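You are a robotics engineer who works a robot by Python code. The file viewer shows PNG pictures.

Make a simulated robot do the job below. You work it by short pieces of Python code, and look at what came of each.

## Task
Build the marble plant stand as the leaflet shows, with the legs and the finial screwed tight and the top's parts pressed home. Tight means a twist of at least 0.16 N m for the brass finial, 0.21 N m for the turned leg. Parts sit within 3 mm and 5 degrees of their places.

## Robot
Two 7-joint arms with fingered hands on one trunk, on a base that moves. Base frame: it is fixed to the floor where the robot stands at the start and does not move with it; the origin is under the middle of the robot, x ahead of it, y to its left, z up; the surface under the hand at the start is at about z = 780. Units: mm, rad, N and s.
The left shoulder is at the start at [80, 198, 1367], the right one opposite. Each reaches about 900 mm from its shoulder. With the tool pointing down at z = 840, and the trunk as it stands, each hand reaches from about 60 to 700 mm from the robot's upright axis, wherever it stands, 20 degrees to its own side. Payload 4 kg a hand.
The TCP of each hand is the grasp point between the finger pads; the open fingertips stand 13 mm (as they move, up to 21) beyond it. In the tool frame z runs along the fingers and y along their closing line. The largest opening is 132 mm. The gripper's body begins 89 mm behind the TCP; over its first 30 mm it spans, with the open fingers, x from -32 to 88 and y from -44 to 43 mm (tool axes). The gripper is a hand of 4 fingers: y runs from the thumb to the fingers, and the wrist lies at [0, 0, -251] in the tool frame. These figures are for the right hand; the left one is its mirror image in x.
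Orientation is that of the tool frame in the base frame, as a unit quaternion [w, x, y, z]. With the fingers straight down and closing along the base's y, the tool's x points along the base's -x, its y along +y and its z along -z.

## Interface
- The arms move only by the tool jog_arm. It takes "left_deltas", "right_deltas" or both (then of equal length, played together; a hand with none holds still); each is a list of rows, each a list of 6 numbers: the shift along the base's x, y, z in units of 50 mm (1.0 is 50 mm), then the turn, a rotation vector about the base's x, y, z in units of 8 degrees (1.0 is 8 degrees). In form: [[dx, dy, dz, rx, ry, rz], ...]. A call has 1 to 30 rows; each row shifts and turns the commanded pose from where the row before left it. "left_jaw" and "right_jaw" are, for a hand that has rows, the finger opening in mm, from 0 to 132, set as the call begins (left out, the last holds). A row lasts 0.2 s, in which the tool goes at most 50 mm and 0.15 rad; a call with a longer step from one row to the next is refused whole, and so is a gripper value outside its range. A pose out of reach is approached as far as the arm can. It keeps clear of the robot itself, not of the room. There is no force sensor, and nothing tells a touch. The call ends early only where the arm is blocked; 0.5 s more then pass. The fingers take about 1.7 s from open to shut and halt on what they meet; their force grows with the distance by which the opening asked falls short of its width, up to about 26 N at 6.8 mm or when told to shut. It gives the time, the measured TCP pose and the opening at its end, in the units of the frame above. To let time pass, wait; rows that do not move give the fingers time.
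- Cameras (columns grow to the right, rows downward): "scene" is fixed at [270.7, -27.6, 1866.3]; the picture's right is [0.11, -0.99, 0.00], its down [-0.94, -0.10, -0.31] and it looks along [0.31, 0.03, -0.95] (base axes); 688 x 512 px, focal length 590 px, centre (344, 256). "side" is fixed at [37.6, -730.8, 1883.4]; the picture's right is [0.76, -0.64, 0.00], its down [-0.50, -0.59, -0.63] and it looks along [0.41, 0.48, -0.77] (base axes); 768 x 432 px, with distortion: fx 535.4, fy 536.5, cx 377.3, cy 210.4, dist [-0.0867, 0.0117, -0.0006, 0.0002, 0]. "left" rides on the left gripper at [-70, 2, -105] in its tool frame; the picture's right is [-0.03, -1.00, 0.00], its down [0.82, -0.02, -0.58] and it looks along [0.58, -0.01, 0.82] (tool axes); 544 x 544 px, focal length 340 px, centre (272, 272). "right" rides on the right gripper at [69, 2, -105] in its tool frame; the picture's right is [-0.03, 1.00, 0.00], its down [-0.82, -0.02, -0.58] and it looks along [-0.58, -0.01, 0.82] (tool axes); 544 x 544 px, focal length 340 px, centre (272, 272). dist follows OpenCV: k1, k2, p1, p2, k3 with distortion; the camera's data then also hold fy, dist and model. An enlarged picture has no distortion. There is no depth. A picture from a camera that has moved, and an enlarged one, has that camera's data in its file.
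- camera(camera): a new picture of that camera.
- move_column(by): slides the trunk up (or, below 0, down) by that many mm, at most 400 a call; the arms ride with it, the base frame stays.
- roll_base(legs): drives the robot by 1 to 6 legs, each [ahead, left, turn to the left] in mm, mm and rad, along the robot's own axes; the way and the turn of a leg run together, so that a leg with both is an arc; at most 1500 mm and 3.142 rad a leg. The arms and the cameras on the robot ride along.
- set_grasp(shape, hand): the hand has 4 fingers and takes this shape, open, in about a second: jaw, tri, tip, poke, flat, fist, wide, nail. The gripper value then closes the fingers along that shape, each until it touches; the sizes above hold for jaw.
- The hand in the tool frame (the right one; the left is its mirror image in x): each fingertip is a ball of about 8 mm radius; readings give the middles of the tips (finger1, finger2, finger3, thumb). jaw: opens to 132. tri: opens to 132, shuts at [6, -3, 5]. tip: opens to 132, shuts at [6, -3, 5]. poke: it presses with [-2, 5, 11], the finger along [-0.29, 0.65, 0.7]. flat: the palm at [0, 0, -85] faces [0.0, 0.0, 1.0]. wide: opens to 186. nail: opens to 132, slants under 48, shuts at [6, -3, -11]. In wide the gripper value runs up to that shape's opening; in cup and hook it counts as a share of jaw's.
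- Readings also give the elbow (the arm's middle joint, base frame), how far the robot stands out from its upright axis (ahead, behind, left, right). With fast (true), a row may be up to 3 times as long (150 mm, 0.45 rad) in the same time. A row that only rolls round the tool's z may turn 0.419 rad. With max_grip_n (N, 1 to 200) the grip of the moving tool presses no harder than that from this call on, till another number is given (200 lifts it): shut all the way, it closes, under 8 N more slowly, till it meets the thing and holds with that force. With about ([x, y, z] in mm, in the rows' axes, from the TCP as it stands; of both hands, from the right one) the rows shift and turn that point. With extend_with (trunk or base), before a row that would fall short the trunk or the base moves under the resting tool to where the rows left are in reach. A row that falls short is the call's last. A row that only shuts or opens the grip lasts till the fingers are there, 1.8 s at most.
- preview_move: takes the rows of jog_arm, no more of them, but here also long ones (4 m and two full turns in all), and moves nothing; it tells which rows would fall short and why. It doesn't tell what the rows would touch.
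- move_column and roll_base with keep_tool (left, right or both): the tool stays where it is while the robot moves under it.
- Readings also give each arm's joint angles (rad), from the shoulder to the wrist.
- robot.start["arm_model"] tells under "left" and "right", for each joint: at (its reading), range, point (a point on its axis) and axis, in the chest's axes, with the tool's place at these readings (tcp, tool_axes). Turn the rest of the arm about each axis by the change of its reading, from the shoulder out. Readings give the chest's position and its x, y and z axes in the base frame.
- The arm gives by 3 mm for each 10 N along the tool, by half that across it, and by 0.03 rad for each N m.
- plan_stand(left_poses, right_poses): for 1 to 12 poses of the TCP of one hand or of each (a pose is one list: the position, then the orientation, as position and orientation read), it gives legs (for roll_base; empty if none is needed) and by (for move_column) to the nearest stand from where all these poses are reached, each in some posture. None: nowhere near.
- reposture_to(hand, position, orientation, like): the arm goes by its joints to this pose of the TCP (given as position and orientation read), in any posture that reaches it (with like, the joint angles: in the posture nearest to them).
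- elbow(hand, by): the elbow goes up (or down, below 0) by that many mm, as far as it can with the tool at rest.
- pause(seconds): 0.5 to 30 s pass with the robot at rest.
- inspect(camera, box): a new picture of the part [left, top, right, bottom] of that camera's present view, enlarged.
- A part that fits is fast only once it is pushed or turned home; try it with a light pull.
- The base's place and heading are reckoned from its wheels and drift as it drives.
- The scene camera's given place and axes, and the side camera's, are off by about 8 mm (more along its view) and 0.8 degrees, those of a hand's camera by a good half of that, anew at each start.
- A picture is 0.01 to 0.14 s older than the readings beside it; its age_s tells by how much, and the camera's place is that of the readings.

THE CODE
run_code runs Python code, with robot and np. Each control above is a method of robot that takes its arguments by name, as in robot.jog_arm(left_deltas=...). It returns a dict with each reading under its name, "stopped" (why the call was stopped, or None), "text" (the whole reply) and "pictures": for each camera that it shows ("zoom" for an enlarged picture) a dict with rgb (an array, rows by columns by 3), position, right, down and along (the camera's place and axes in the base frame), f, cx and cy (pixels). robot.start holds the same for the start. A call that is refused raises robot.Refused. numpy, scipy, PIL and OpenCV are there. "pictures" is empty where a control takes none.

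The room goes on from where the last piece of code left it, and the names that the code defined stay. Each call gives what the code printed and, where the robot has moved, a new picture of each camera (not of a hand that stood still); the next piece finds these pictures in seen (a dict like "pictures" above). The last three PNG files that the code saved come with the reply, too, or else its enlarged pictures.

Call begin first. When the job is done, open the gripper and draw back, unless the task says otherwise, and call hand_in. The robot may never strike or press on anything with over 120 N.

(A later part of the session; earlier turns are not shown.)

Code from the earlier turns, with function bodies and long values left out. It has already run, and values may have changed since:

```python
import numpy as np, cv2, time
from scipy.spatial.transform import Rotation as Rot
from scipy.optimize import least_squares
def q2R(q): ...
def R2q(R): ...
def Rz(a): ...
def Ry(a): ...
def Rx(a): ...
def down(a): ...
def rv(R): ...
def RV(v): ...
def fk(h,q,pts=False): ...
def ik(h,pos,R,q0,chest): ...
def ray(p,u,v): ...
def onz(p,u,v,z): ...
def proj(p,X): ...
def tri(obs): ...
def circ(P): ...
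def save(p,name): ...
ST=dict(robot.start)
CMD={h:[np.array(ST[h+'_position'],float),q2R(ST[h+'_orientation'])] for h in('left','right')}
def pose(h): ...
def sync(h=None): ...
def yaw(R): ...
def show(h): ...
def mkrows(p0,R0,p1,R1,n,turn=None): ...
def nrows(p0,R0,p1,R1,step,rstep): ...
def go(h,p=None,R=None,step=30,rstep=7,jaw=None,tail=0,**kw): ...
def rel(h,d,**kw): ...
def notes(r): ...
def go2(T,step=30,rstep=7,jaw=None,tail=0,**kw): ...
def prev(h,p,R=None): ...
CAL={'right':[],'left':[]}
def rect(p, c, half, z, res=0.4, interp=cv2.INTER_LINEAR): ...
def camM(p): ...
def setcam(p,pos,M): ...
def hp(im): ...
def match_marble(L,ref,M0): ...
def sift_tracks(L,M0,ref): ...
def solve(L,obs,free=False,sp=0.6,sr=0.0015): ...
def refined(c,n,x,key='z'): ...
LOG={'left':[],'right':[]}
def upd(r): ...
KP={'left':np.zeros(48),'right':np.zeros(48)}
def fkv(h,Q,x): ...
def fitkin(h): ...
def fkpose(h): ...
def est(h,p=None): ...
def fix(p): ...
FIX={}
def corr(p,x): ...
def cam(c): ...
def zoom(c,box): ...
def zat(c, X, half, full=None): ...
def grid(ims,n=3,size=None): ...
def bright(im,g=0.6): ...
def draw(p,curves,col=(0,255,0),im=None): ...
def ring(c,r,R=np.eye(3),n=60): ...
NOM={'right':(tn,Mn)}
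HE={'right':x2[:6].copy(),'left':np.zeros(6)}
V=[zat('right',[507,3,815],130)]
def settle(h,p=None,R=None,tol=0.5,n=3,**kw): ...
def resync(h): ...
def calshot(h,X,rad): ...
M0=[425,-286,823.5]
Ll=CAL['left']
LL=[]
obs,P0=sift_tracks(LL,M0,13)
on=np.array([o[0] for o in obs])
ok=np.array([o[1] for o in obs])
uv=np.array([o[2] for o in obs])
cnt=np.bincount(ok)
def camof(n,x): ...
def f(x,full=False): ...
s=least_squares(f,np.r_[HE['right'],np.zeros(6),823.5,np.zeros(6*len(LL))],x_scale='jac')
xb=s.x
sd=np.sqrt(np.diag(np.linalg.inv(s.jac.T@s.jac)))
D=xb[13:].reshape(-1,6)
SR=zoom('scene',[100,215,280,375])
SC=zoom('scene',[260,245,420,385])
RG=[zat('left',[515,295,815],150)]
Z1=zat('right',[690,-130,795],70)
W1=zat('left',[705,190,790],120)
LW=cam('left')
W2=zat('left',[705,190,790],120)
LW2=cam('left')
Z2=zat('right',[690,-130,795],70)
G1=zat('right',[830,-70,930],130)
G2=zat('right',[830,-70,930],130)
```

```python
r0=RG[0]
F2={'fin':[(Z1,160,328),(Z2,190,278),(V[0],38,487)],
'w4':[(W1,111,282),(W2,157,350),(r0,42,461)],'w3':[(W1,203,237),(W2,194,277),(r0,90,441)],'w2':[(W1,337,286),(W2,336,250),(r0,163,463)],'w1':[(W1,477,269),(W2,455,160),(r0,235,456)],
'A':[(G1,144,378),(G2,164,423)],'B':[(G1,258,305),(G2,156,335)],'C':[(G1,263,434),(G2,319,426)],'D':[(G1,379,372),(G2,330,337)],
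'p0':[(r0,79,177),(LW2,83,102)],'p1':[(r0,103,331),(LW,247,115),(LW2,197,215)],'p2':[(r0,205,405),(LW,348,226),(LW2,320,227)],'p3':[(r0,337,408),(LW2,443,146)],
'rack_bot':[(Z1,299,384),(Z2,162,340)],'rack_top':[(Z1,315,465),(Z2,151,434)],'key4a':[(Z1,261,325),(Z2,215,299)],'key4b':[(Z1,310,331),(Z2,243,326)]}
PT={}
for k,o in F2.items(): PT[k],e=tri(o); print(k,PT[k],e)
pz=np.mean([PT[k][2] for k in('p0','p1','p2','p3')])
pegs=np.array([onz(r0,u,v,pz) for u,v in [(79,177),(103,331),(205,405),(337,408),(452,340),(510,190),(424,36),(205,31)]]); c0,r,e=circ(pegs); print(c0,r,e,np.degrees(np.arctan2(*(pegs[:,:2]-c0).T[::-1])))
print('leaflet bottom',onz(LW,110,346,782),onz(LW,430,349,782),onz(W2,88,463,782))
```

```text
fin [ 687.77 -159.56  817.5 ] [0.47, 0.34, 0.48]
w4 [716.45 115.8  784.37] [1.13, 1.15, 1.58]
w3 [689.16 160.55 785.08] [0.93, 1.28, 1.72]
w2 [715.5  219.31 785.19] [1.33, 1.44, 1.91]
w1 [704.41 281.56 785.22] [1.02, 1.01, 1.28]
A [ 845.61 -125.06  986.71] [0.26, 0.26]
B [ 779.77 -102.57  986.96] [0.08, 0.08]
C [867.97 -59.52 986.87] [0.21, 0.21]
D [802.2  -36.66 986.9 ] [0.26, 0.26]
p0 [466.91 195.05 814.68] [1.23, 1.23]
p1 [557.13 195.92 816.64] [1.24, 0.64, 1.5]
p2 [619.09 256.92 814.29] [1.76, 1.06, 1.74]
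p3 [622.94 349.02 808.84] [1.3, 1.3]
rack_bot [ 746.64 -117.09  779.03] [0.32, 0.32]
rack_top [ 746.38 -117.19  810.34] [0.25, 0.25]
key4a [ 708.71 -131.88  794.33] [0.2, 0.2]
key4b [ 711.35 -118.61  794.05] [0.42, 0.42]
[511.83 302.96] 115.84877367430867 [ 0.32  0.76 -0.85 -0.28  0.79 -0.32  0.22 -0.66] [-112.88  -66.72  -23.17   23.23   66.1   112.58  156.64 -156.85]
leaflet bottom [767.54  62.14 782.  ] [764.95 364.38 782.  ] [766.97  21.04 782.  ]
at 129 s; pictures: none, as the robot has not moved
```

```python
fitkin('left'); fitkin('right')
for nm,p in dict(r0=r0,W1=W1,LW=LW,W2=W2,LW2=LW2,Z1=Z1,Z2=Z2,G1=G1,G2=G2).items():
    h=p['cam']; Rc=p['raw'][1]@NOM[h][1].T; Pc=p['raw'][0]-Rc@NOM[h][0]
    print(nm,p['P'],'cam-derived',Pc-p['P'],np.degrees(rv(Rc@p['R'].T)),p['age_s'])
for h in LOG:
    D=LOG[h]; Q=np.array([d[0] for d in D]); C=np.array([d[1] for d in D]); A=np.array([d[2] for d in D]); P=np.array([d[3] for d in D])
    p_,r_=fkv(h,Q,KP[h]); p_=np.einsum('nij,nj->ni',A,p_)+C
    print(h); print(np.c_[P,P-p_,C,np.degrees([rv(a) for a in A])][-14:])
for k in('w4','w3','w2','w1'):
    o=F2[k]; print(k,[onz(*a,786.5)[:2] for a in o])
print(ST['robot x, y, heading'])
```

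```text
left 24 pos res [0.72 0.5  0.92] rot res deg [0.09 0.09 0.07]
right 29 pos res [0.85 0.7  1.09] rot res deg [0.07 0.08 0.09]
r0 [468.81 268.84 940.01] cam-derived [ 0.7  -0.95  1.34] [ 0.05 -0.06 -0.03] 0.028
W1 [589.86 210.91 900.84] cam-derived [-0.95  0.08 -1.1 ] [-0.01  0.05 -0.03] 0.029
LW [589.86 210.91 900.84] cam-derived [-0.95  0.08 -1.1 ] [-0.01  0.05 -0.03] 0.029
W2 [561.45 258.55 929.7 ] cam-derived [-0.12 -0.9   0.14] [-0.05 -0.01  0.01] 0.046
LW2 [561.45 258.55 929.7 ] cam-derived [-0.12 -0.9   0.14] [-0.05 -0.01  0.01] 0.046
Z1 [ 557.54 -172.4   932.52] cam-derived [ 0.39  0.36 -0.28] [-0.01  0.01 -0.  ] 0.029
Z2 [ 598.42 -222.42  870.76] cam-derived [ 1.25 -0.73  0.41] [ 0.03  0.02 -0.04] 0.046
G1 [ 580.11 -202.48 1079.81] cam-derived [-0.39  0.92 -0.41] [ 0.03  0.03 -0.05] 0.047
G2 [ 559.94   17.6  1081.76] cam-derived [0.67 1.21 0.4 ] [-0.01  0.03  0.02] 0.048
left
[[ 408.3  -241.    902.7    -0.88    0.98    0.21    2.9    -3.7  1377.1     0.13    0.14    0.  ]
 [ 400.8  -250.8   901.6     0.82    0.45    0.52    2.9    -4.   1377.1     0.14    0.14    0.  ]
 [ 401.2  -252.    922.4    -0.32   -0.05   -0.23    3.1    -2.6  1376.4     0.1     0.14   -0.  ]
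 [ 401.5  -252.1   922.1    -0.02   -0.05    1.07    3.2    -2.9  1376.4     0.11    0.14    0.  ]
 [ 402.   -251.2   912.1     0.77    0.34    0.21    2.7    -3.2  1376.6     0.14    0.14   -0.  ]
 [ 400.1  -220.1   929.5     0.11   -0.44    0.15    3.2    -3.1  1376.6     0.14    0.17   -0.  ]
 [ 419.8  -201.3   942.2    -0.65    0.16   -0.02    3.6    -3.2  1372.5     0.13    0.14    0.  ]
 [ 481.5    96.3   950.3     0.5    -1.      1.36    2.7    -1.4  1371.4     0.06    0.14    0.  ]
 [ 469.3   269.5   940.5     0.75    0.38    1.32    2.6    -0.9  1371.4     0.05    0.14   -0.  ]
 [ 590.4   210.8   900.8    -0.22   -0.47   -1.04    4.4    -0.2  1373.7     0.      0.18    0.  ]
 [ 561.6   259.    930.3    -0.37   -0.03    0.87    4.2     0.2  1371.6    -0.02    0.16   -0.  ]
 [ 561.3   258.3   930.9     0.79   -0.34    2.04    4.2    -0.   1371.6    -0.01    0.16    0.  ]
 [ 561.6   258.3   930.8     0.78    0.34   -0.06    3.8    -0.8  1388.6    -0.01    0.17    0.  ]
 [ 560.5   259.2   929.8    -0.43    0.47   -0.59    3.7     0.5  1389.5    -0.05    0.17   -0.  ]]
right
[[ 537.9  -525.5  1000.1    -1.56    1.65   -2.15    4.1    -4.   1390.3     0.12    0.15    0.  ]
 [ 538.9  -525.3  1001.7     0.48   -0.81    0.47    3.     -2.9  1383.9     0.12    0.15   -0.  ]
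 [ 539.   -524.9  1001.9     0.99   -0.09    0.92    2.8    -3.2  1377.1     0.11    0.15    0.  ]
 [ 538.9  -525.4  1001.6    -0.04   -0.26   -1.21    2.8    -1.8  1377.4     0.1     0.14   -0.  ]
 [ 538.9  -525.3  1001.7     0.14    0.33   -0.3     2.9    -3.7  1377.1     0.13    0.14    0.  ]
 [ 538.9  -525.3  1001.6    -0.11   -0.32    0.91    3.1    -2.6  1376.4     0.1     0.14   -0.  ]
 [ 539.1  -525.6  1001.4     0.19   -0.64    0.22    3.2    -3.1  1376.6     0.14    0.17   -0.  ]
 [ 538.9  -525.5  1001.7    -0.64    0.03   -0.35    3.6    -3.2  1372.5     0.13    0.14    0.  ]
 [ 538.8  -525.1  1001.8    -0.06   -0.29   -0.08    2.6    -0.9  1371.4     0.05    0.14   -0.  ]
 [ 558.3  -172.8   932.6     1.55   -0.51    0.02    1.8     0.8  1372.2     0.      0.13    0.  ]
 [ 558.6  -173.    932.5     0.36   -0.14   -0.94    4.4    -0.2  1373.7     0.      0.18    0.  ]
 [ 597.3  -222.1   870.6    -1.12    0.07    0.05    4.2    -0.   1371.6    -0.01    0.16    0.  ]
 [ 580.5  -202.3  1079.8     0.52    0.72   -0.17    3.8    -0.8  1388.6    -0.01    0.17    0.  ]
 [ 559.1    17.3  1081.5    -0.85    0.25   -0.09    3.7     0.5  1389.5    -0.05    0.17   -0.  ]]
w4 [array([716.  , 116.71]), array([714.96, 115.99]), array([711.66, 118.44])]
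w3 [array([689.24, 160.68]), array([688.32, 159.91]), array([685.82, 162.78])]
w2 [array([716.1 , 219.47]), array([714.53, 218.24]), array([711.6 , 220.96])]
w1 [array([704.51, 281.8 ]), array([703.69, 280.66]), array([701.1 , 281.95])]
[-0.8, 2.0, -0.002]
at 129 s; pictures: none, as the robot has not moved
```

```python
lib=r'''
def crop(p,X,half,size=360,curves=(),g=0.7):
    u,v=proj(p,X)[0]; d=(np.array(X)-p['position'])@p['along']; s=half*p['f']/d; k=size/(2*s)
    A=np.array([[k,0,-(u-s)*k+.5*k-.5],[0,k,-(v-s)*k+.5*k-.5]])
    q=dict(p); q['rgb']=bright(cv2.warpAffine(p['rgb'],A,(size,size),flags=cv2.INTER_CUBIC),g)
    q['f']=p['f']*k; q['cx']=(p['cx']-(u-s))*k; q['cy']=(p['cy']-(v-s))*k
    if 'fy' in p: q['fy']=p['fy']*k
    if len(curves): q['rgb']=draw(q,curves)
    return q
'''
open('lib8.py','w').write(lib); exec(lib)
w=np.array([715.5,116.3,786.5])
save(grid([crop(p,w,25,curves=[ring(w,13.5),ring(w,3.3)]) for p in (W1,W2,r0,V[0],V[1],LW)],3),'a.png')
```

```text
at 129 s; pictures: a.png
```

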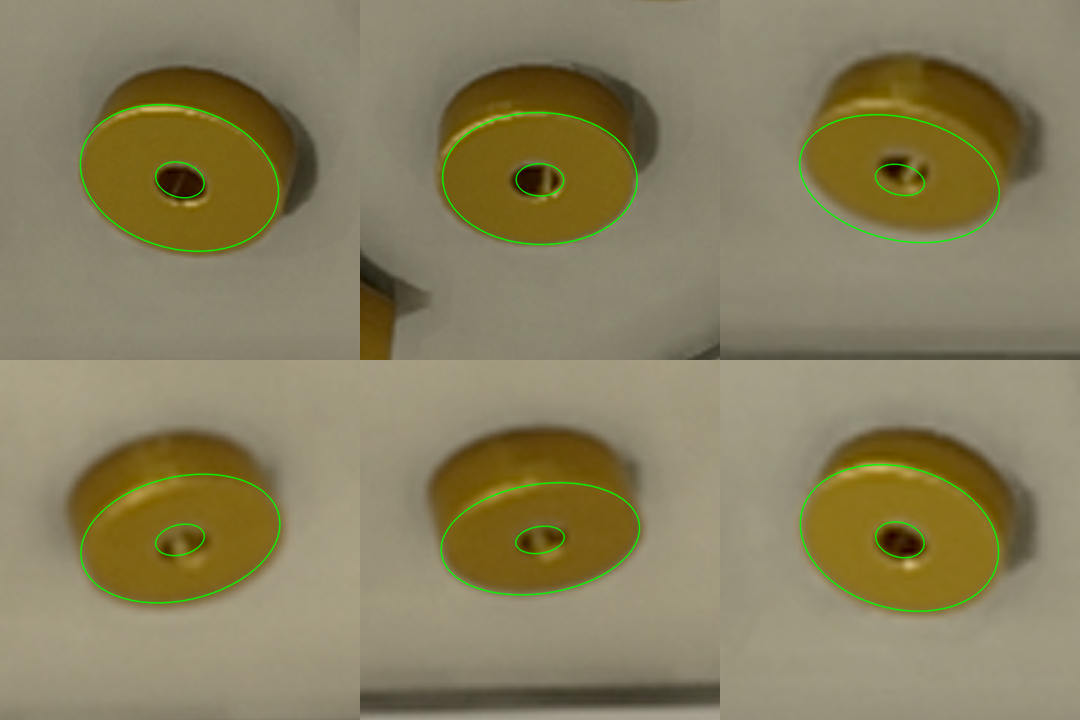

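```python
lib=r'''
def grip(h,w,n=1,**kw):
    r=upd(robot.jog_arm(**{h+'_deltas':[[0.]*6]*n,h+'_jaw':float(w)},**kw)); return r
def tips(h): return np.array(ST[h+'_fingertips'])
def shape(h,s): return upd(robot.set_grasp(shape=s,hand=h))
'''
open('lib9.py','w').write(lib); exec(lib)
go('right',[520,-150,1000],down(0))
ims=[]
for s_ in('jaw','tri','tip','nail'):
    shape('right',s_)
    for w in (132,80,50,36,26,14,0):
        grip('right',w); print(s_,w,ST['right_width'],tips('right').tolist())
        if w in(50,26,0): ims.append(bright(cam('right')))
shape('right','jaw')
save(grid(ims,3,400),'a.png')
```

```text
jaw 132 131.7 [[18.8, 73.8, 5.1], [-18.2, 74.2, 5.1], [-17.7, -74.1, 5.2], [17.7, -74.1, 4.9]]
jaw 80 80.7 [[18.8, 48.0, 5.6], [-17.3, 48.2, 6.3], [-17.2, -48.1, 7.0], [17.7, -48.5, 5.0]]
jaw 50 50.5 [[17.9, 32.7, 4.3], [-18.0, 33.0, 5.1], [-18.4, -33.3, 5.1], [17.6, -32.5, 5.0]]
jaw 36 32.4 [[17.8, 22.0, 4.1], [-18.1, 22.1, 4.5], [-18.0, -21.7, 5.6], [17.5, -24.1, 4.6]]
jaw 26 23.5 [[18.4, 16.3, 4.0], [-18.1, 15.9, 3.6], [-18.1, -16.0, 4.0], [18.4, -18.4, 3.5]]
jaw 14 14.4 [[17.9, 12.8, 4.3], [-17.6, 12.1, 4.4], [-18.1, -13.2, 3.9], [17.7, -15.1, 5.1]]
jaw 0 0.2 [[18.1, 5.9, 4.8], [-17.8, 4.8, 4.1], [-18.0, -5.0, 4.0], [18.3, -3.9, 4.0]]
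tri 132 131.9 [[18.2, 74.5, 4.4], [-17.7, 74.3, 5.2], [-17.8, -74.0, 5.9], [17.6, -74.7, 4.6]]
tri 80 79.6 [[17.8, 47.0, 4.7], [-18.6, 47.5, 4.6], [-18.1, -47.7, 5.3], [18.4, -49.7, 5.9]]
tri 50 49.6 [[17.5, 31.5, 5.2], [-17.5, 33.0, 5.6], [-17.8, -32.2, 5.2], [17.8, -32.7, 4.9]]
tri 36 33.6 [[18.0, 21.1, 4.4], [-18.5, 22.4, 3.3], [-18.0, -20.5, 4.4], [18.6, -22.7, 4.3]]
tri 26 25.8 [[19.0, 17.8, 5.2], [-17.3, 18.1, 4.4], [-17.9, -19.1, 4.1], [18.0, -20.2, 4.4]]
tri 14 13.3 [[17.9, 13.8, 4.7], [-18.3, 14.9, 5.5], [-17.4, -14.4, 5.3], [17.5, -15.0, 6.0]]
tri 0 0.1 [[17.6, 5.7, 5.0], [-17.3, 6.0, 3.8], [-17.8, -4.8, 4.9], [18.8, -4.1, 6.3]]
tip 132 131.1 [[18.7, 74.1, 4.7], [-18.8, 73.9, 4.5], [-17.9, -73.9, 5.3], [17.8, -75.1, 5.2]]
tip 80 80.2 [[18.1, 48.4, 5.6], [-18.4, 47.1, 3.9], [-18.1, -48.3, 4.8], [17.9, -49.5, 5.7]]
tip 50 41.3 [[17.9, 25.7, 3.8], [-17.7, 25.9, 4.3], [-17.9, -26.1, 4.1], [17.7, -27.3, 4.3]]
tip 36 35.9 [[17.9, 24.7, 4.9], [-17.8, 25.4, 4.9], [-18.3, -24.6, 5.2], [18.5, -26.3, 4.6]]
tip 26 24.0 [[17.7, 15.8, 4.2], [-18.1, 16.3, 3.4], [-17.8, -14.5, 3.8], [18.1, -18.4, 3.6]]
tip 14 12.7 [[17.3, 14.1, 4.8], [-18.2, 14.6, 5.0], [-17.8, -13.3, 4.4], [17.4, -15.6, 5.5]]
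tip 0 0.0 [[17.7, 5.9, 4.7], [-18.2, 5.2, 4.0], [-17.9, -4.9, 4.4], [18.0, -3.8, 5.1]]
nail 132 131.9 [[17.7, 74.2, 5.0], [-18.5, 73.4, 6.0], [-17.4, -73.7, 6.4], [17.7, -74.3, 5.7]]
nail 80 77.6 [[18.3, 46.8, 5.0], [-17.9, 47.3, 5.3], [-18.0, -46.3, 5.2], [18.6, -47.7, 4.8]]
nail 50 49.9 [[18.1, 32.4, -10.0], [-17.2, 31.6, -9.9], [-18.1, -31.7, -9.1], [17.2, -31.7, -8.9]]
nail 36 33.0 [[18.3, 22.6, -11.1], [-18.2, 23.3, -12.4], [-17.8, -23.3, -11.6], [18.0, -25.7, -10.2]]
nail 26 23.3 [[17.7, 17.6, -10.7], [-17.8, 19.3, -10.6], [-18.0, -18.7, -11.3], [17.3, -19.4, -10.8]]
nail 14 11.9 [[18.4, 12.6, -11.7], [-18.1, 11.5, -11.6], [-18.2, -11.9, -11.9], [18.4, -14.1, -11.0]]
nail 0 0.1 [[18.0, 5.4, -11.8], [-17.4, 5.4, -12.7], [-17.3, -5.6, -11.8], [17.9, -5.2, -12.3]]
at 167 s; pictures: scene, right, side, a.png
```

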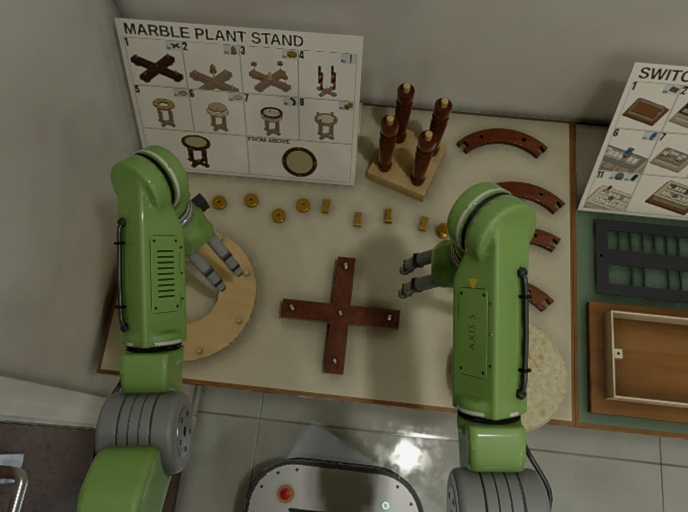

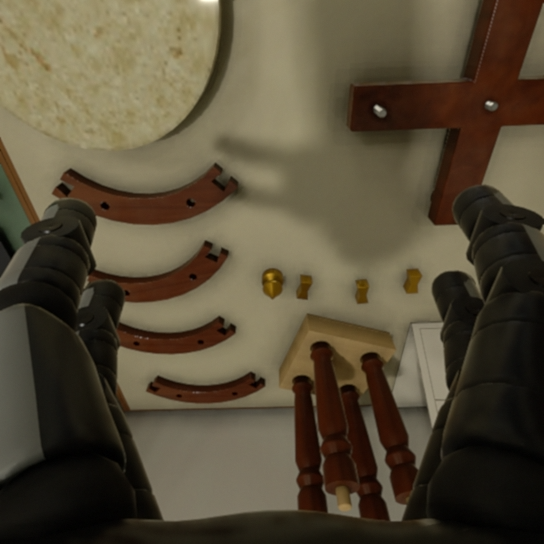

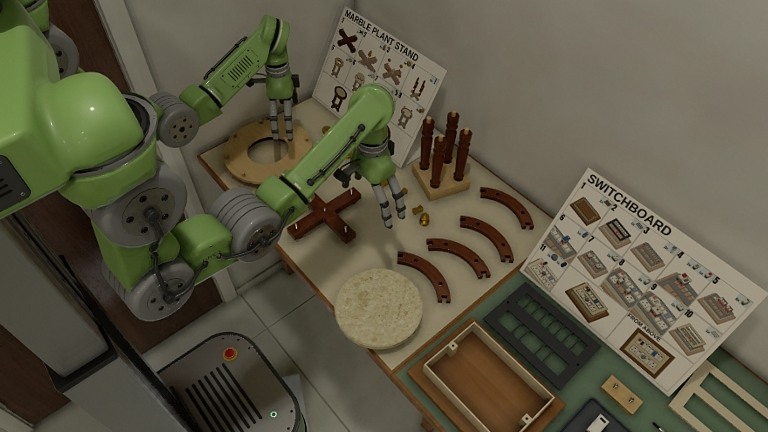

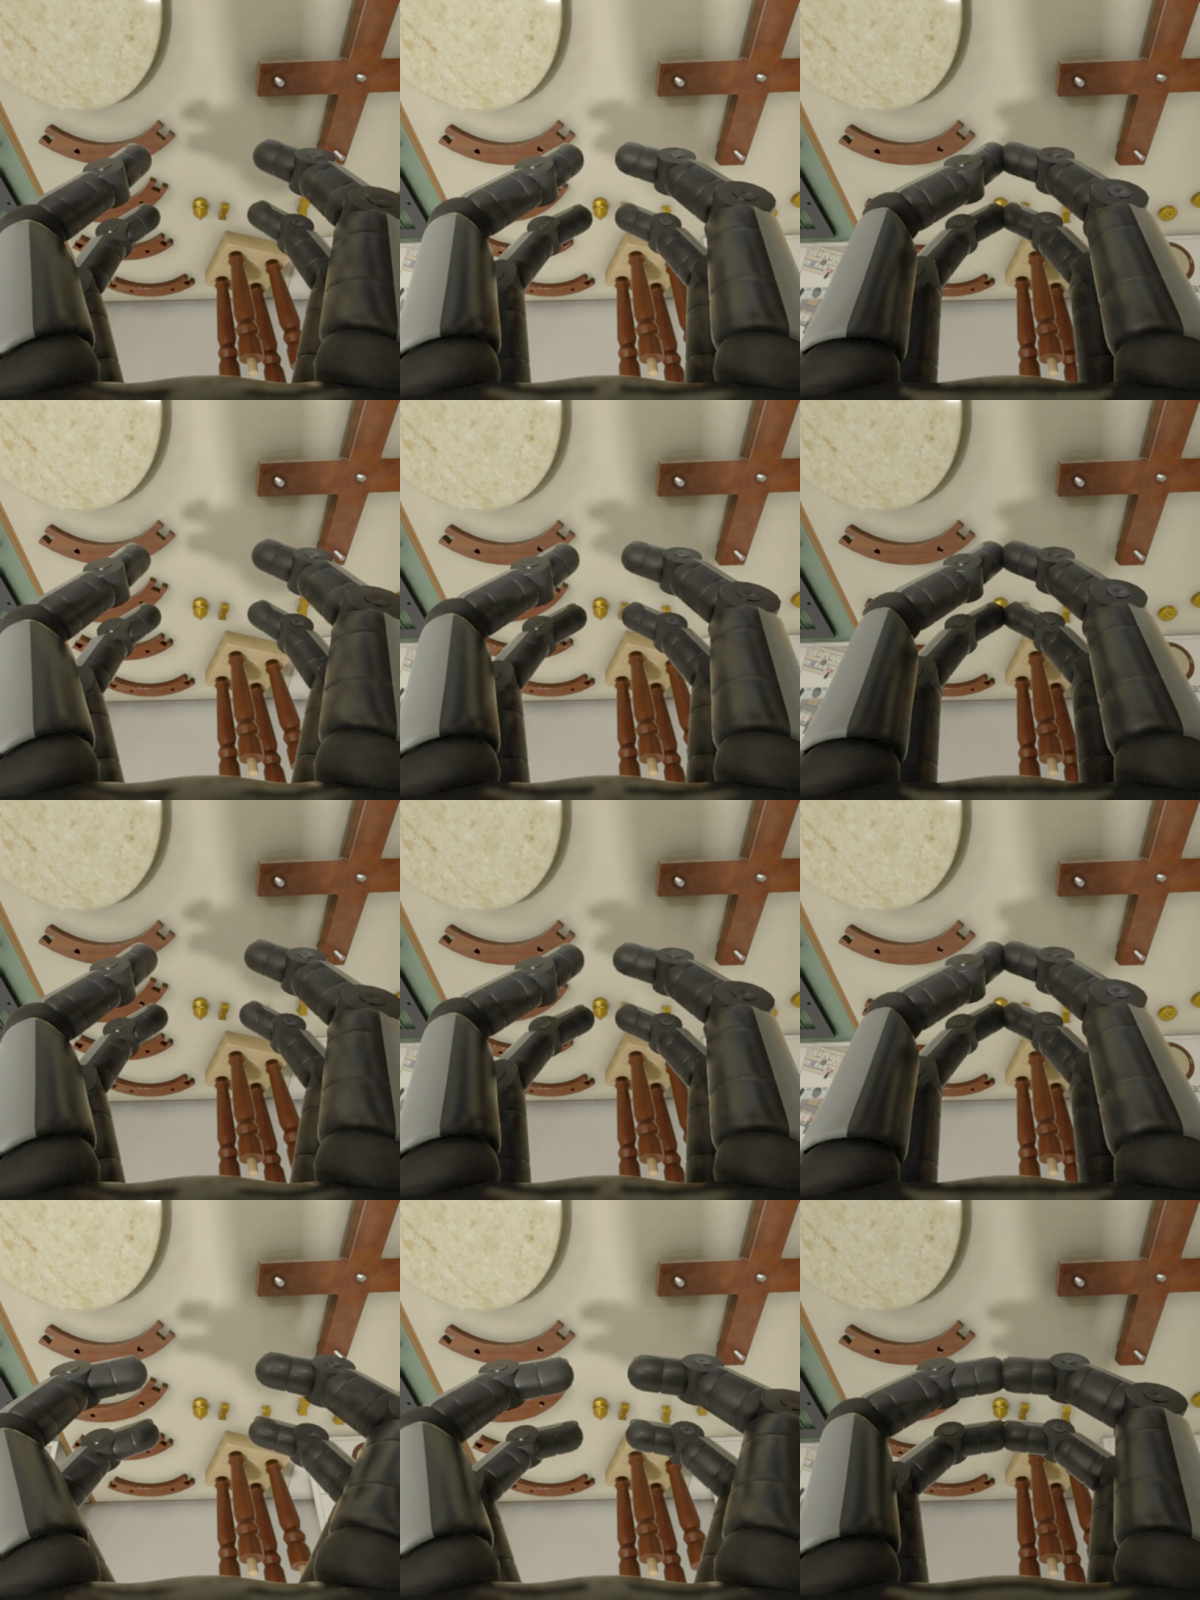

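```python
go('left',[450,230,980],down(180))
go('right',[400,-80,940],down(0)); print(prev('right',[300,0,850],down(0)))
go('right',[300,0,850],down(0)); show('right')
save(grid([bright(zoom('scene',[240,385,440,512])),bright(zoom('side',[180,250,400,432]))],2),'a.png')
```

```text
/4 every row is in reach
right pos [299.5  -3.6 850.5] yaw 0.0 zax [0.0, -0.004, -1.0] err [-0.5 -3.6  0.5] rot err(deg) [-0.23  0.    0.  ] w 131.9 q [-0.731, -0.6, 0.871, 1.433, 2.417, 2.108, 1.583]
at 172 s; pictures: scene, right, left, side, a.png
```

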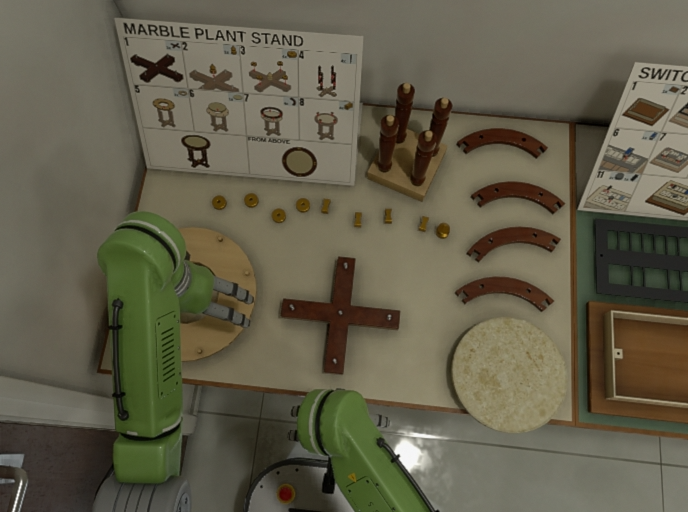

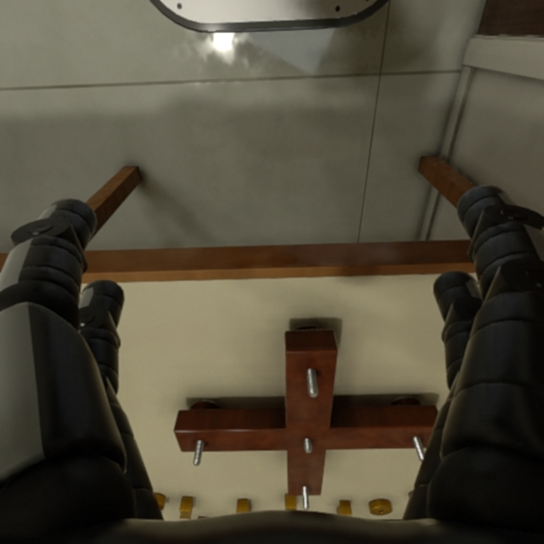

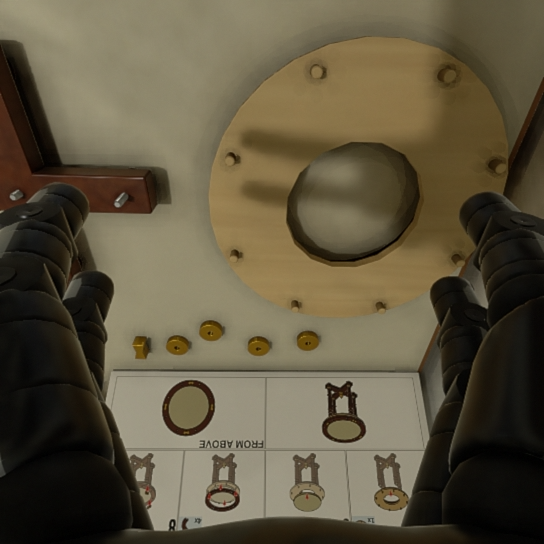

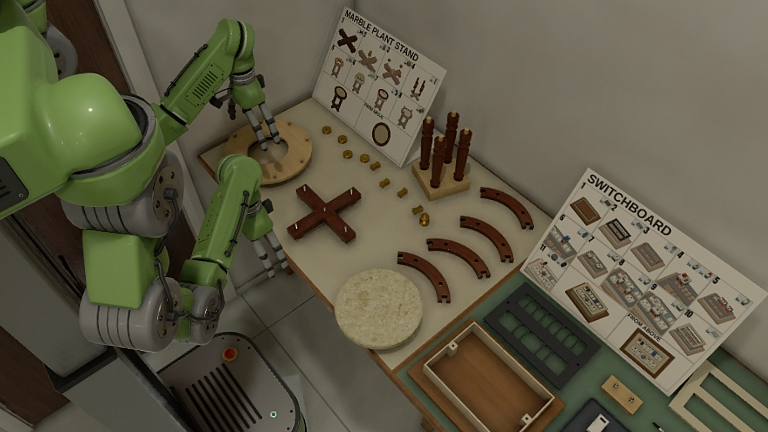

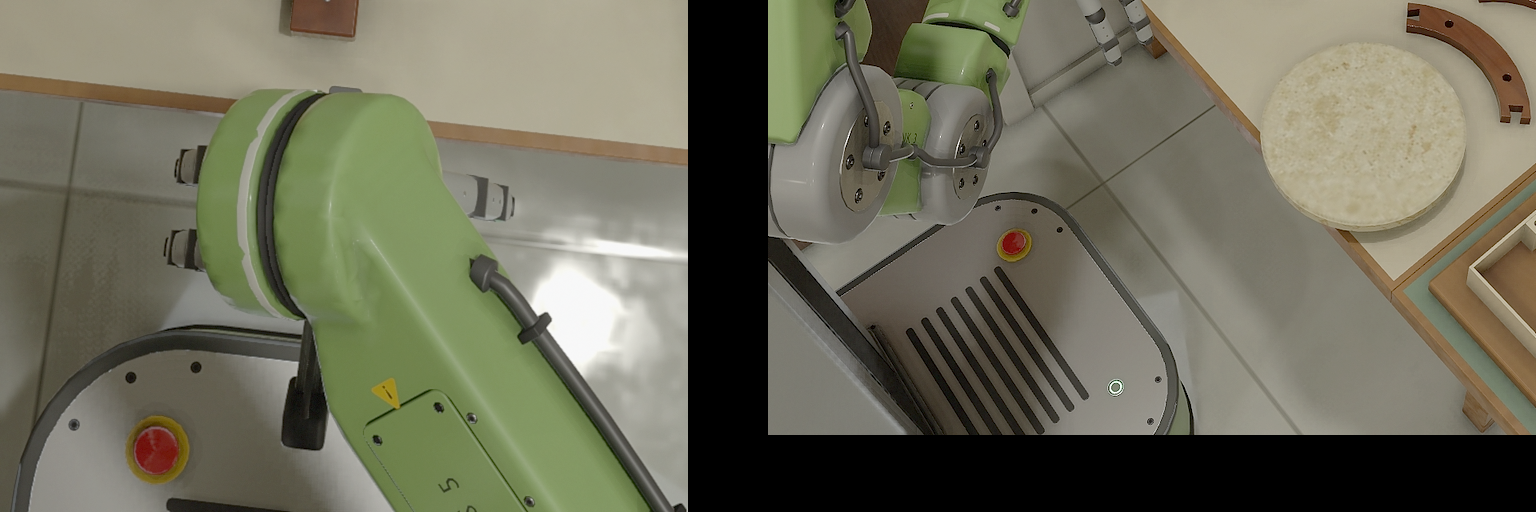

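```python
go('right',[330,-60,950],down(0))
KN={'sc':[500.7,17.8,819.6],'sx-':[413.7,17.6,827.6],'sy-':[500.8,-69.1,827.6],'sx+':[587.8,17.9,827.6],'sy+':[500.6,104.8,827.6],'fin':PT['fin'],'w4':[715.6,116.3,786.5],'w1':[704.2,281.3,786.5],'A':PT['A'],'B':PT['B'],'C':PT['C'],'D':PT['D']}
FZ={}
for c_ in('scene','side'):
    full=cam(c_); FZ[c_]={k:crop(zat(c_,X,80,full),X,45,300) for k,X in KN.items()}
    save(grid([draw(p,[[KN[k]]]) for k,p in FZ[c_].items()],4),c_+'.png')
```

```text
at 174 s; pictures: scene, right, side, scene.png, side.png
```

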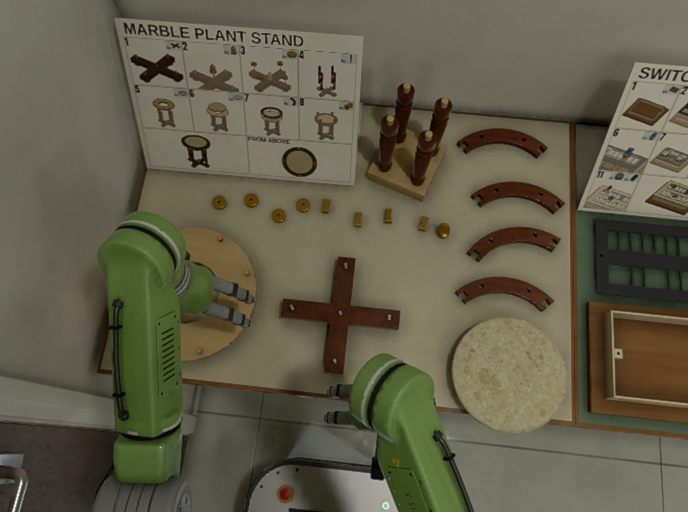

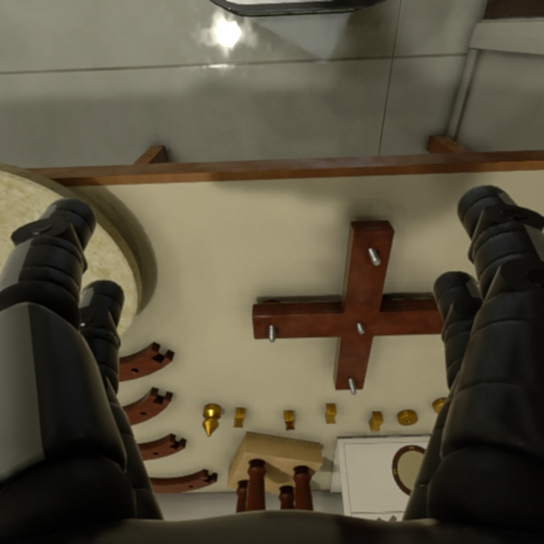

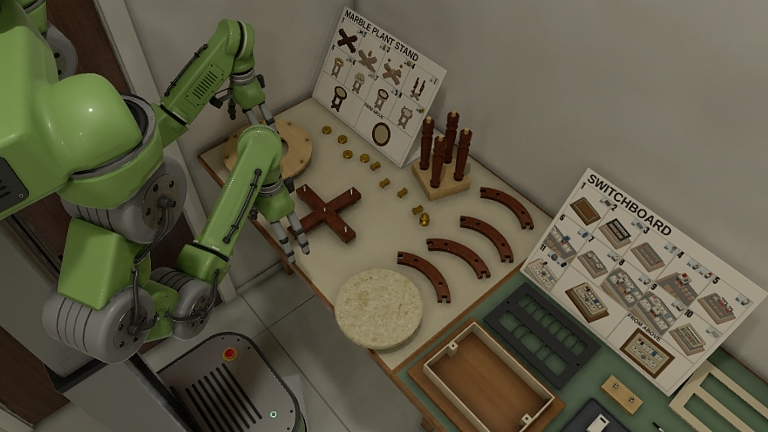

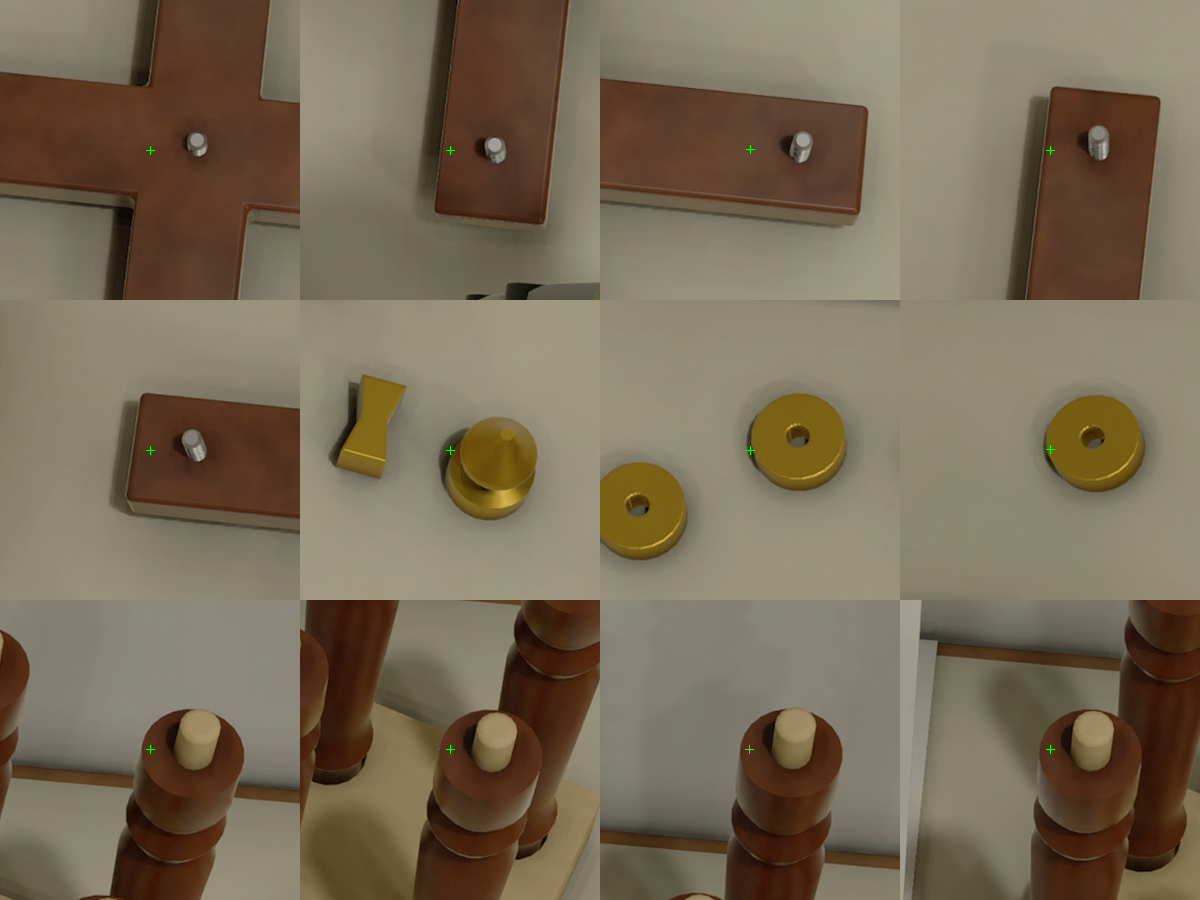

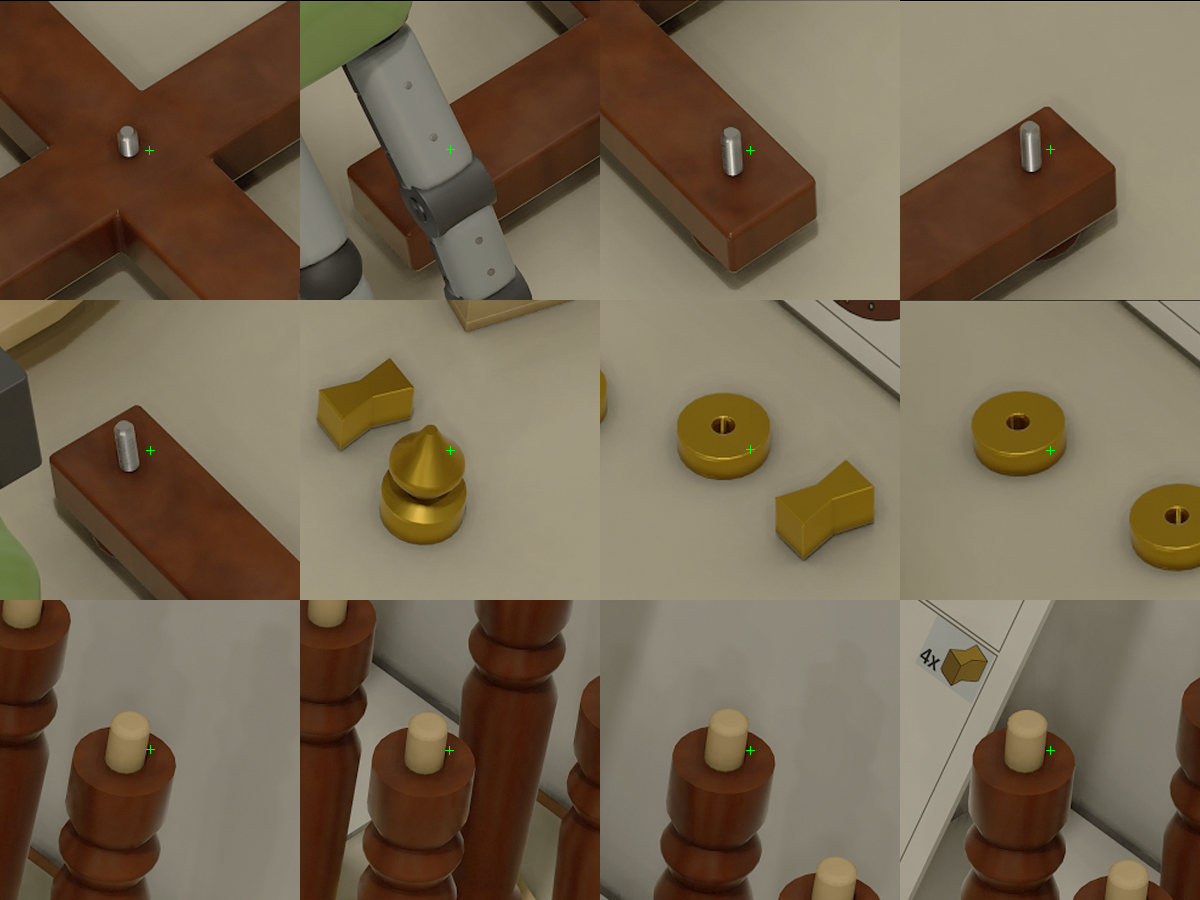

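```python
PK={'scene':{'sc':(197,141),'sx-':(195,146),'sy-':(203,140),'sx+':(198,134),'sy+':(191,138),'fin':(207,134),'w4':(197,135),'w1':(192,137),'A':(200,124),'B':(197,127),'C':(195,123),'D':(193,126)},
'side':{'sc':(127,132),'sy-':(131,133),'sx+':(130,127),'sy+':(124,127),'fin':(130,128),'w4':(123,125),'w1':(118,122),'A':(130,123),'B':(128,124),'C':(128,120),'D':(127,122)}}
for c_ in PK:
    def f(x): return np.r_[np.concatenate([(proj(corr(FZ[c_][k],x),KN[k])[0]-np.array(uv)-.5)*0.3/0.4 for k,uv in PK[c_].items()]),x[:3]/10,x[3:]/0.015]
    s=least_squares(f,np.zeros(6),x_scale='jac'); FIX[c_]=s.x; print(c_,s.x[:3],np.degrees(s.x[3:]),(s.fun[:-6]*.4).reshape(-1,2).T)
TZ=778.7
fx,fy=PT['fin'][:2]
fin_prof=[(0,13),(12,13),(17,6),(25,11.5),(39,2)]
def prof(x,y,z0,pr): return [ring([x,y,z0+h],r) for h,r in pr]
sd_=zat('side',[fx,fy,800],60)
ims=[crop(p,[fx,fy,797],30,400,prof(fx,fy,TZ,fin_prof)) for p in (sd_,Z1,Z2)]
lx,ly=PT['B'][:2]; sl=zat('side',[lx,ly,900],130)
leg_prof=[(987,5.5),(973,5.5),(973,15),(950,15),(938,14),(926,14),(822,13.5),(810.3,12)]
ims+=[crop(p,[lx,ly,955],45,400,prof(lx,ly,0,leg_prof)) for p in (sl,G1)]+[crop(sl,[lx,ly,830],45,400,prof(lx,ly,0,leg_prof))]
save(grid(ims,3),'a.png')
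```

```text
scene [-0.98  5.76 12.25] [ 0.1  -0.71  0.15] [[-0.13  0.14 -0.96 -0.31  0.68 -0.35 -0.09  0.32 -0.25  0.16  0.33  0.46]
 [-0.1  -0.64  0.15  1.03  0.8  -0.32 -0.04 -0.07 -0.35 -0.39  0.02 -0.07]]
side [-0.71 -2.49  5.67] [-0.37  0.28  0.33] [[ 0.07 -0.35 -0.95  0.14  0.34  0.1   0.11 -0.07  0.47 -0.04  0.18]
 [-0.36 -0.48  0.35  0.96 -0.55 -0.5   0.07 -0.17  0.05  0.35  0.27]]
at 174 s; pictures: a.png
```

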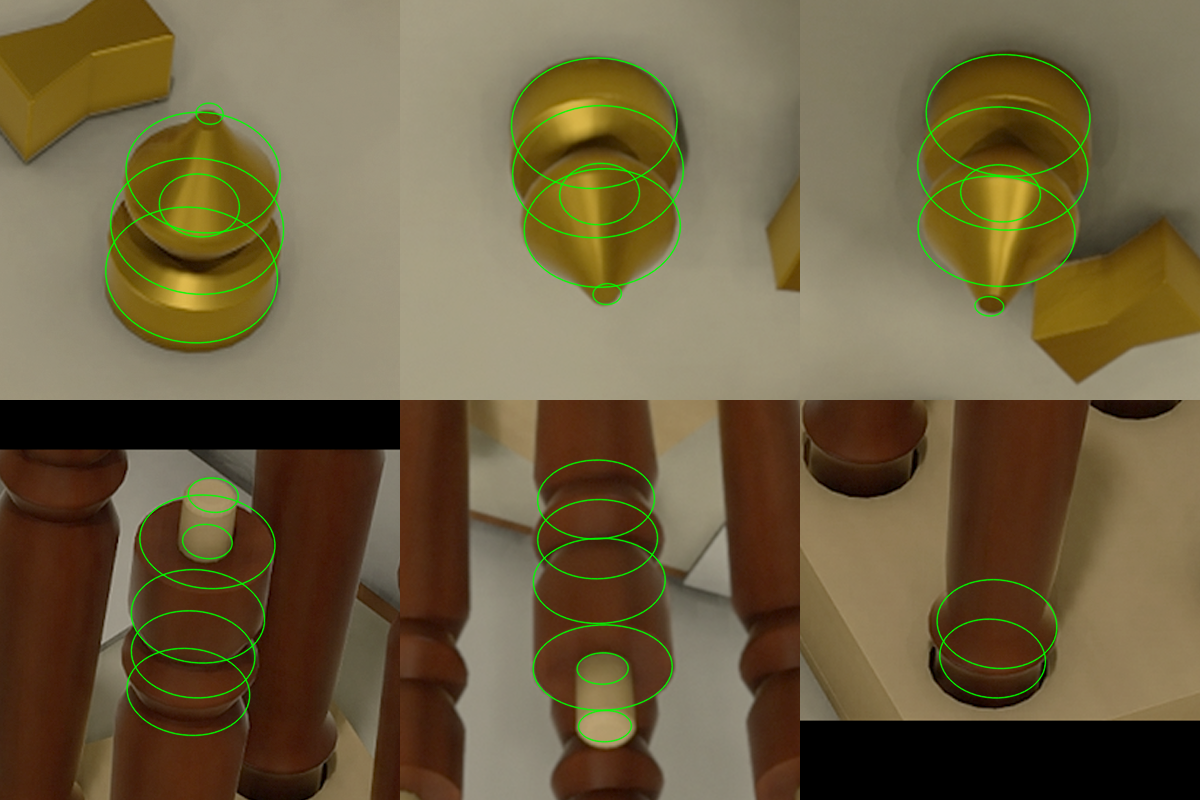

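```python
lib=r'''
def roll(a,l=0,t=0,**kw):
    r=upd(robot.roll_base(legs=[[a,l,t]],**kw)); print('base',ST['robot x, y, heading'],notes(r))
    for h in CMD: resync(h)
def column(by,**kw):
    r=upd(robot.move_column(by=by,**kw)); print('chest',ST['chest position'],notes(r))
    for h in CMD: resync(h)
'''
open('lib10.py','w').write(lib); exec(lib)
roll(100)
show('right'); show('left')
go('right',[600,-160,900],down(40),jaw=60)
settle('right',[fx,fy,860],down(80)); show('right')
p=cam('right'); z=zat('right',[fx,fy,795],50,p)
save(grid([draw(z,prof(fx,fy,TZ,[(0,13),(10,13),(39,2)]))]),'a.png')
```

```text
base [99.9, -0.7, -0.002] []
right pos [432.2 -64.2 951.9] yaw -0.2 zax [-0.004, -0.002, -1.0] err [-0.22 -0.18  0.29] rot err(deg) [ 0.01 -0.07 -0.03] w 131.9 q [-0.497, -0.803, 1.232, 1.485, 2.176, 2.475, 1.105]
left pos [556.9 228.1 979.5] yaw -179.8 zax [-0.004, -0.0, -1.0] err [-0.34 -0.15  0.15] rot err(deg) [-0.03  0.06  0.03] w 132.2 q [0.082, -0.279, 0.955, 1.391, 1.827, 2.88, 0.178]
right pos [ 687.6 -160.2  860. ] yaw 80.0 zax [-0.002, -0.004, -1.0] err [-0.17 -0.64  0.  ] rot err(deg) [-0.24  0.1   0.02] w 59.3 q [-0.077, 0.26, 0.721, 0.543, 2.553, 1.845, -0.333]
at 182 s; pictures: scene, right, left, side, a.png
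```

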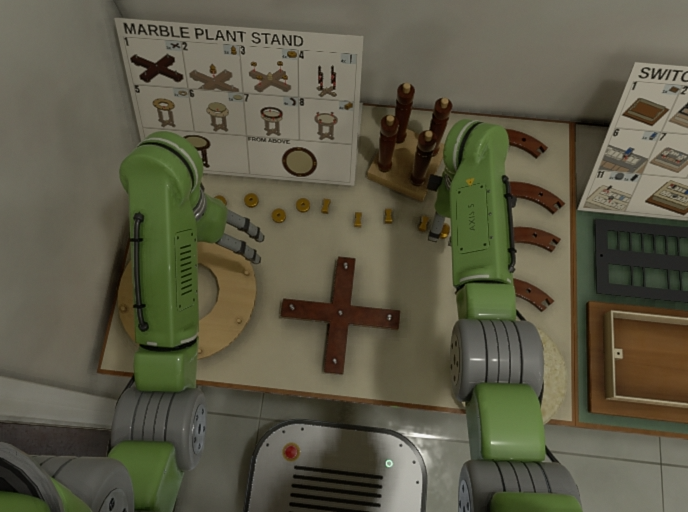

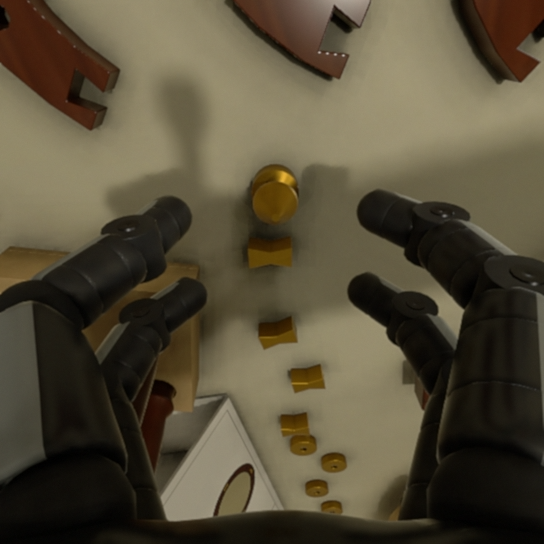

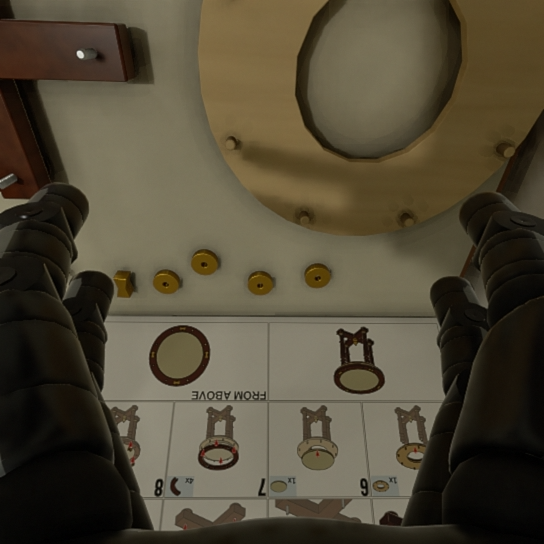

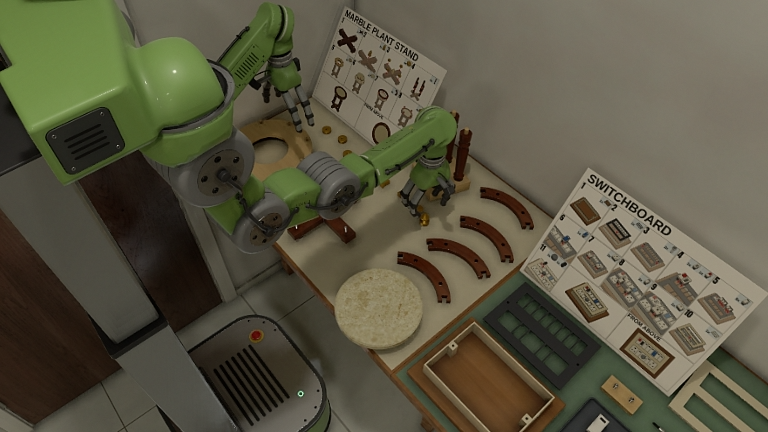

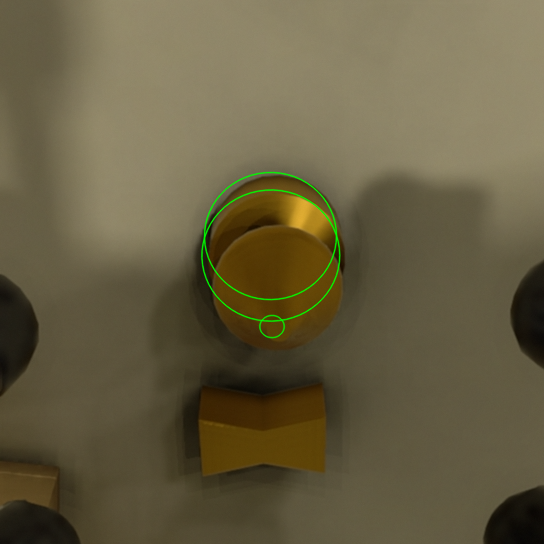

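```python
X=onz(z,278,287.5,TZ+25); print(X); fx,fy=X[:2]
grip('right',30); print(ST['right_width'])
settle('right',[fx,fy,825],down(80))
settle('right',[fx,fy,798],down(80),step=10); show('right')
for i in range(9):
    rel('right',[0,0,-1]); print(round(CMD['right'][0][2],1),est('right')[0],round(fkpose('right')[0][2],1),tips('right')[:,2],tips('right')[:,1])
p=cam('right'); z=zat('right',[fx,fy,795],50,p); save(bright(z),'a.png')
```

```text
[ 686.5  -160.02  803.7 ]
28.5
right pos [ 685.9 -161.3  800.3] yaw 80.2 zax [0.003, 0.003, -1.0] err [-0.6  -1.28  2.3 ] rot err(deg) [ 0.15 -0.18  0.18] w 28.3 q [-0.073, 0.379, 0.487, 0.49, 2.662, 1.613, -0.236]
797.0 [ 687.2  -160.31  797.39] 797.0 [5.5 4.5 5.2 5.1] [ 21.7  22.7 -21.7 -23.4]
796.0 [ 687.   -161.08  796.13] 796.3 [5.5 4.5 5.2 5.1] [ 21.7  22.7 -21.7 -23.4]
795.0 [ 686.72 -160.91  795.44] 795.0 [5.5 4.5 5.2 5.1] [ 21.7  22.7 -21.7 -23.4]
794.0 [ 687.96 -160.89  795.06] 795.1 [5.5 4.5 5.2 5.1] [ 21.7  22.7 -21.7 -23.4]
793.0 [ 687.9  -160.92  794.65] 794.5 [5.3 4.5 5.2 5.1] [ 23.1  22.7 -21.7 -23.4]
792.0 [ 687.34 -160.62  794.59] 794.5 [5.3 4.5 5.2 5.1] [ 23.1  22.7 -21.7 -23.4]
791.0 [ 686.6  -160.38  794.12] 794.3 [5.3 4.5 5.6 5.1] [ 23.1  22.7 -23.4 -23.4]
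790.0 [ 687.1  -160.33  794.4 ] 794.9 [5.3 4.5 5.6 5.1] [ 23.1  22.7 -23.4 -23.4]
789.0 [ 686.89 -160.19  793.79] 793.8 [5.3 4.5 5.6 5.1] [ 23.1  22.7 -23.4 -23.4]
at 193 s; pictures: scene, right, side, a.png
```

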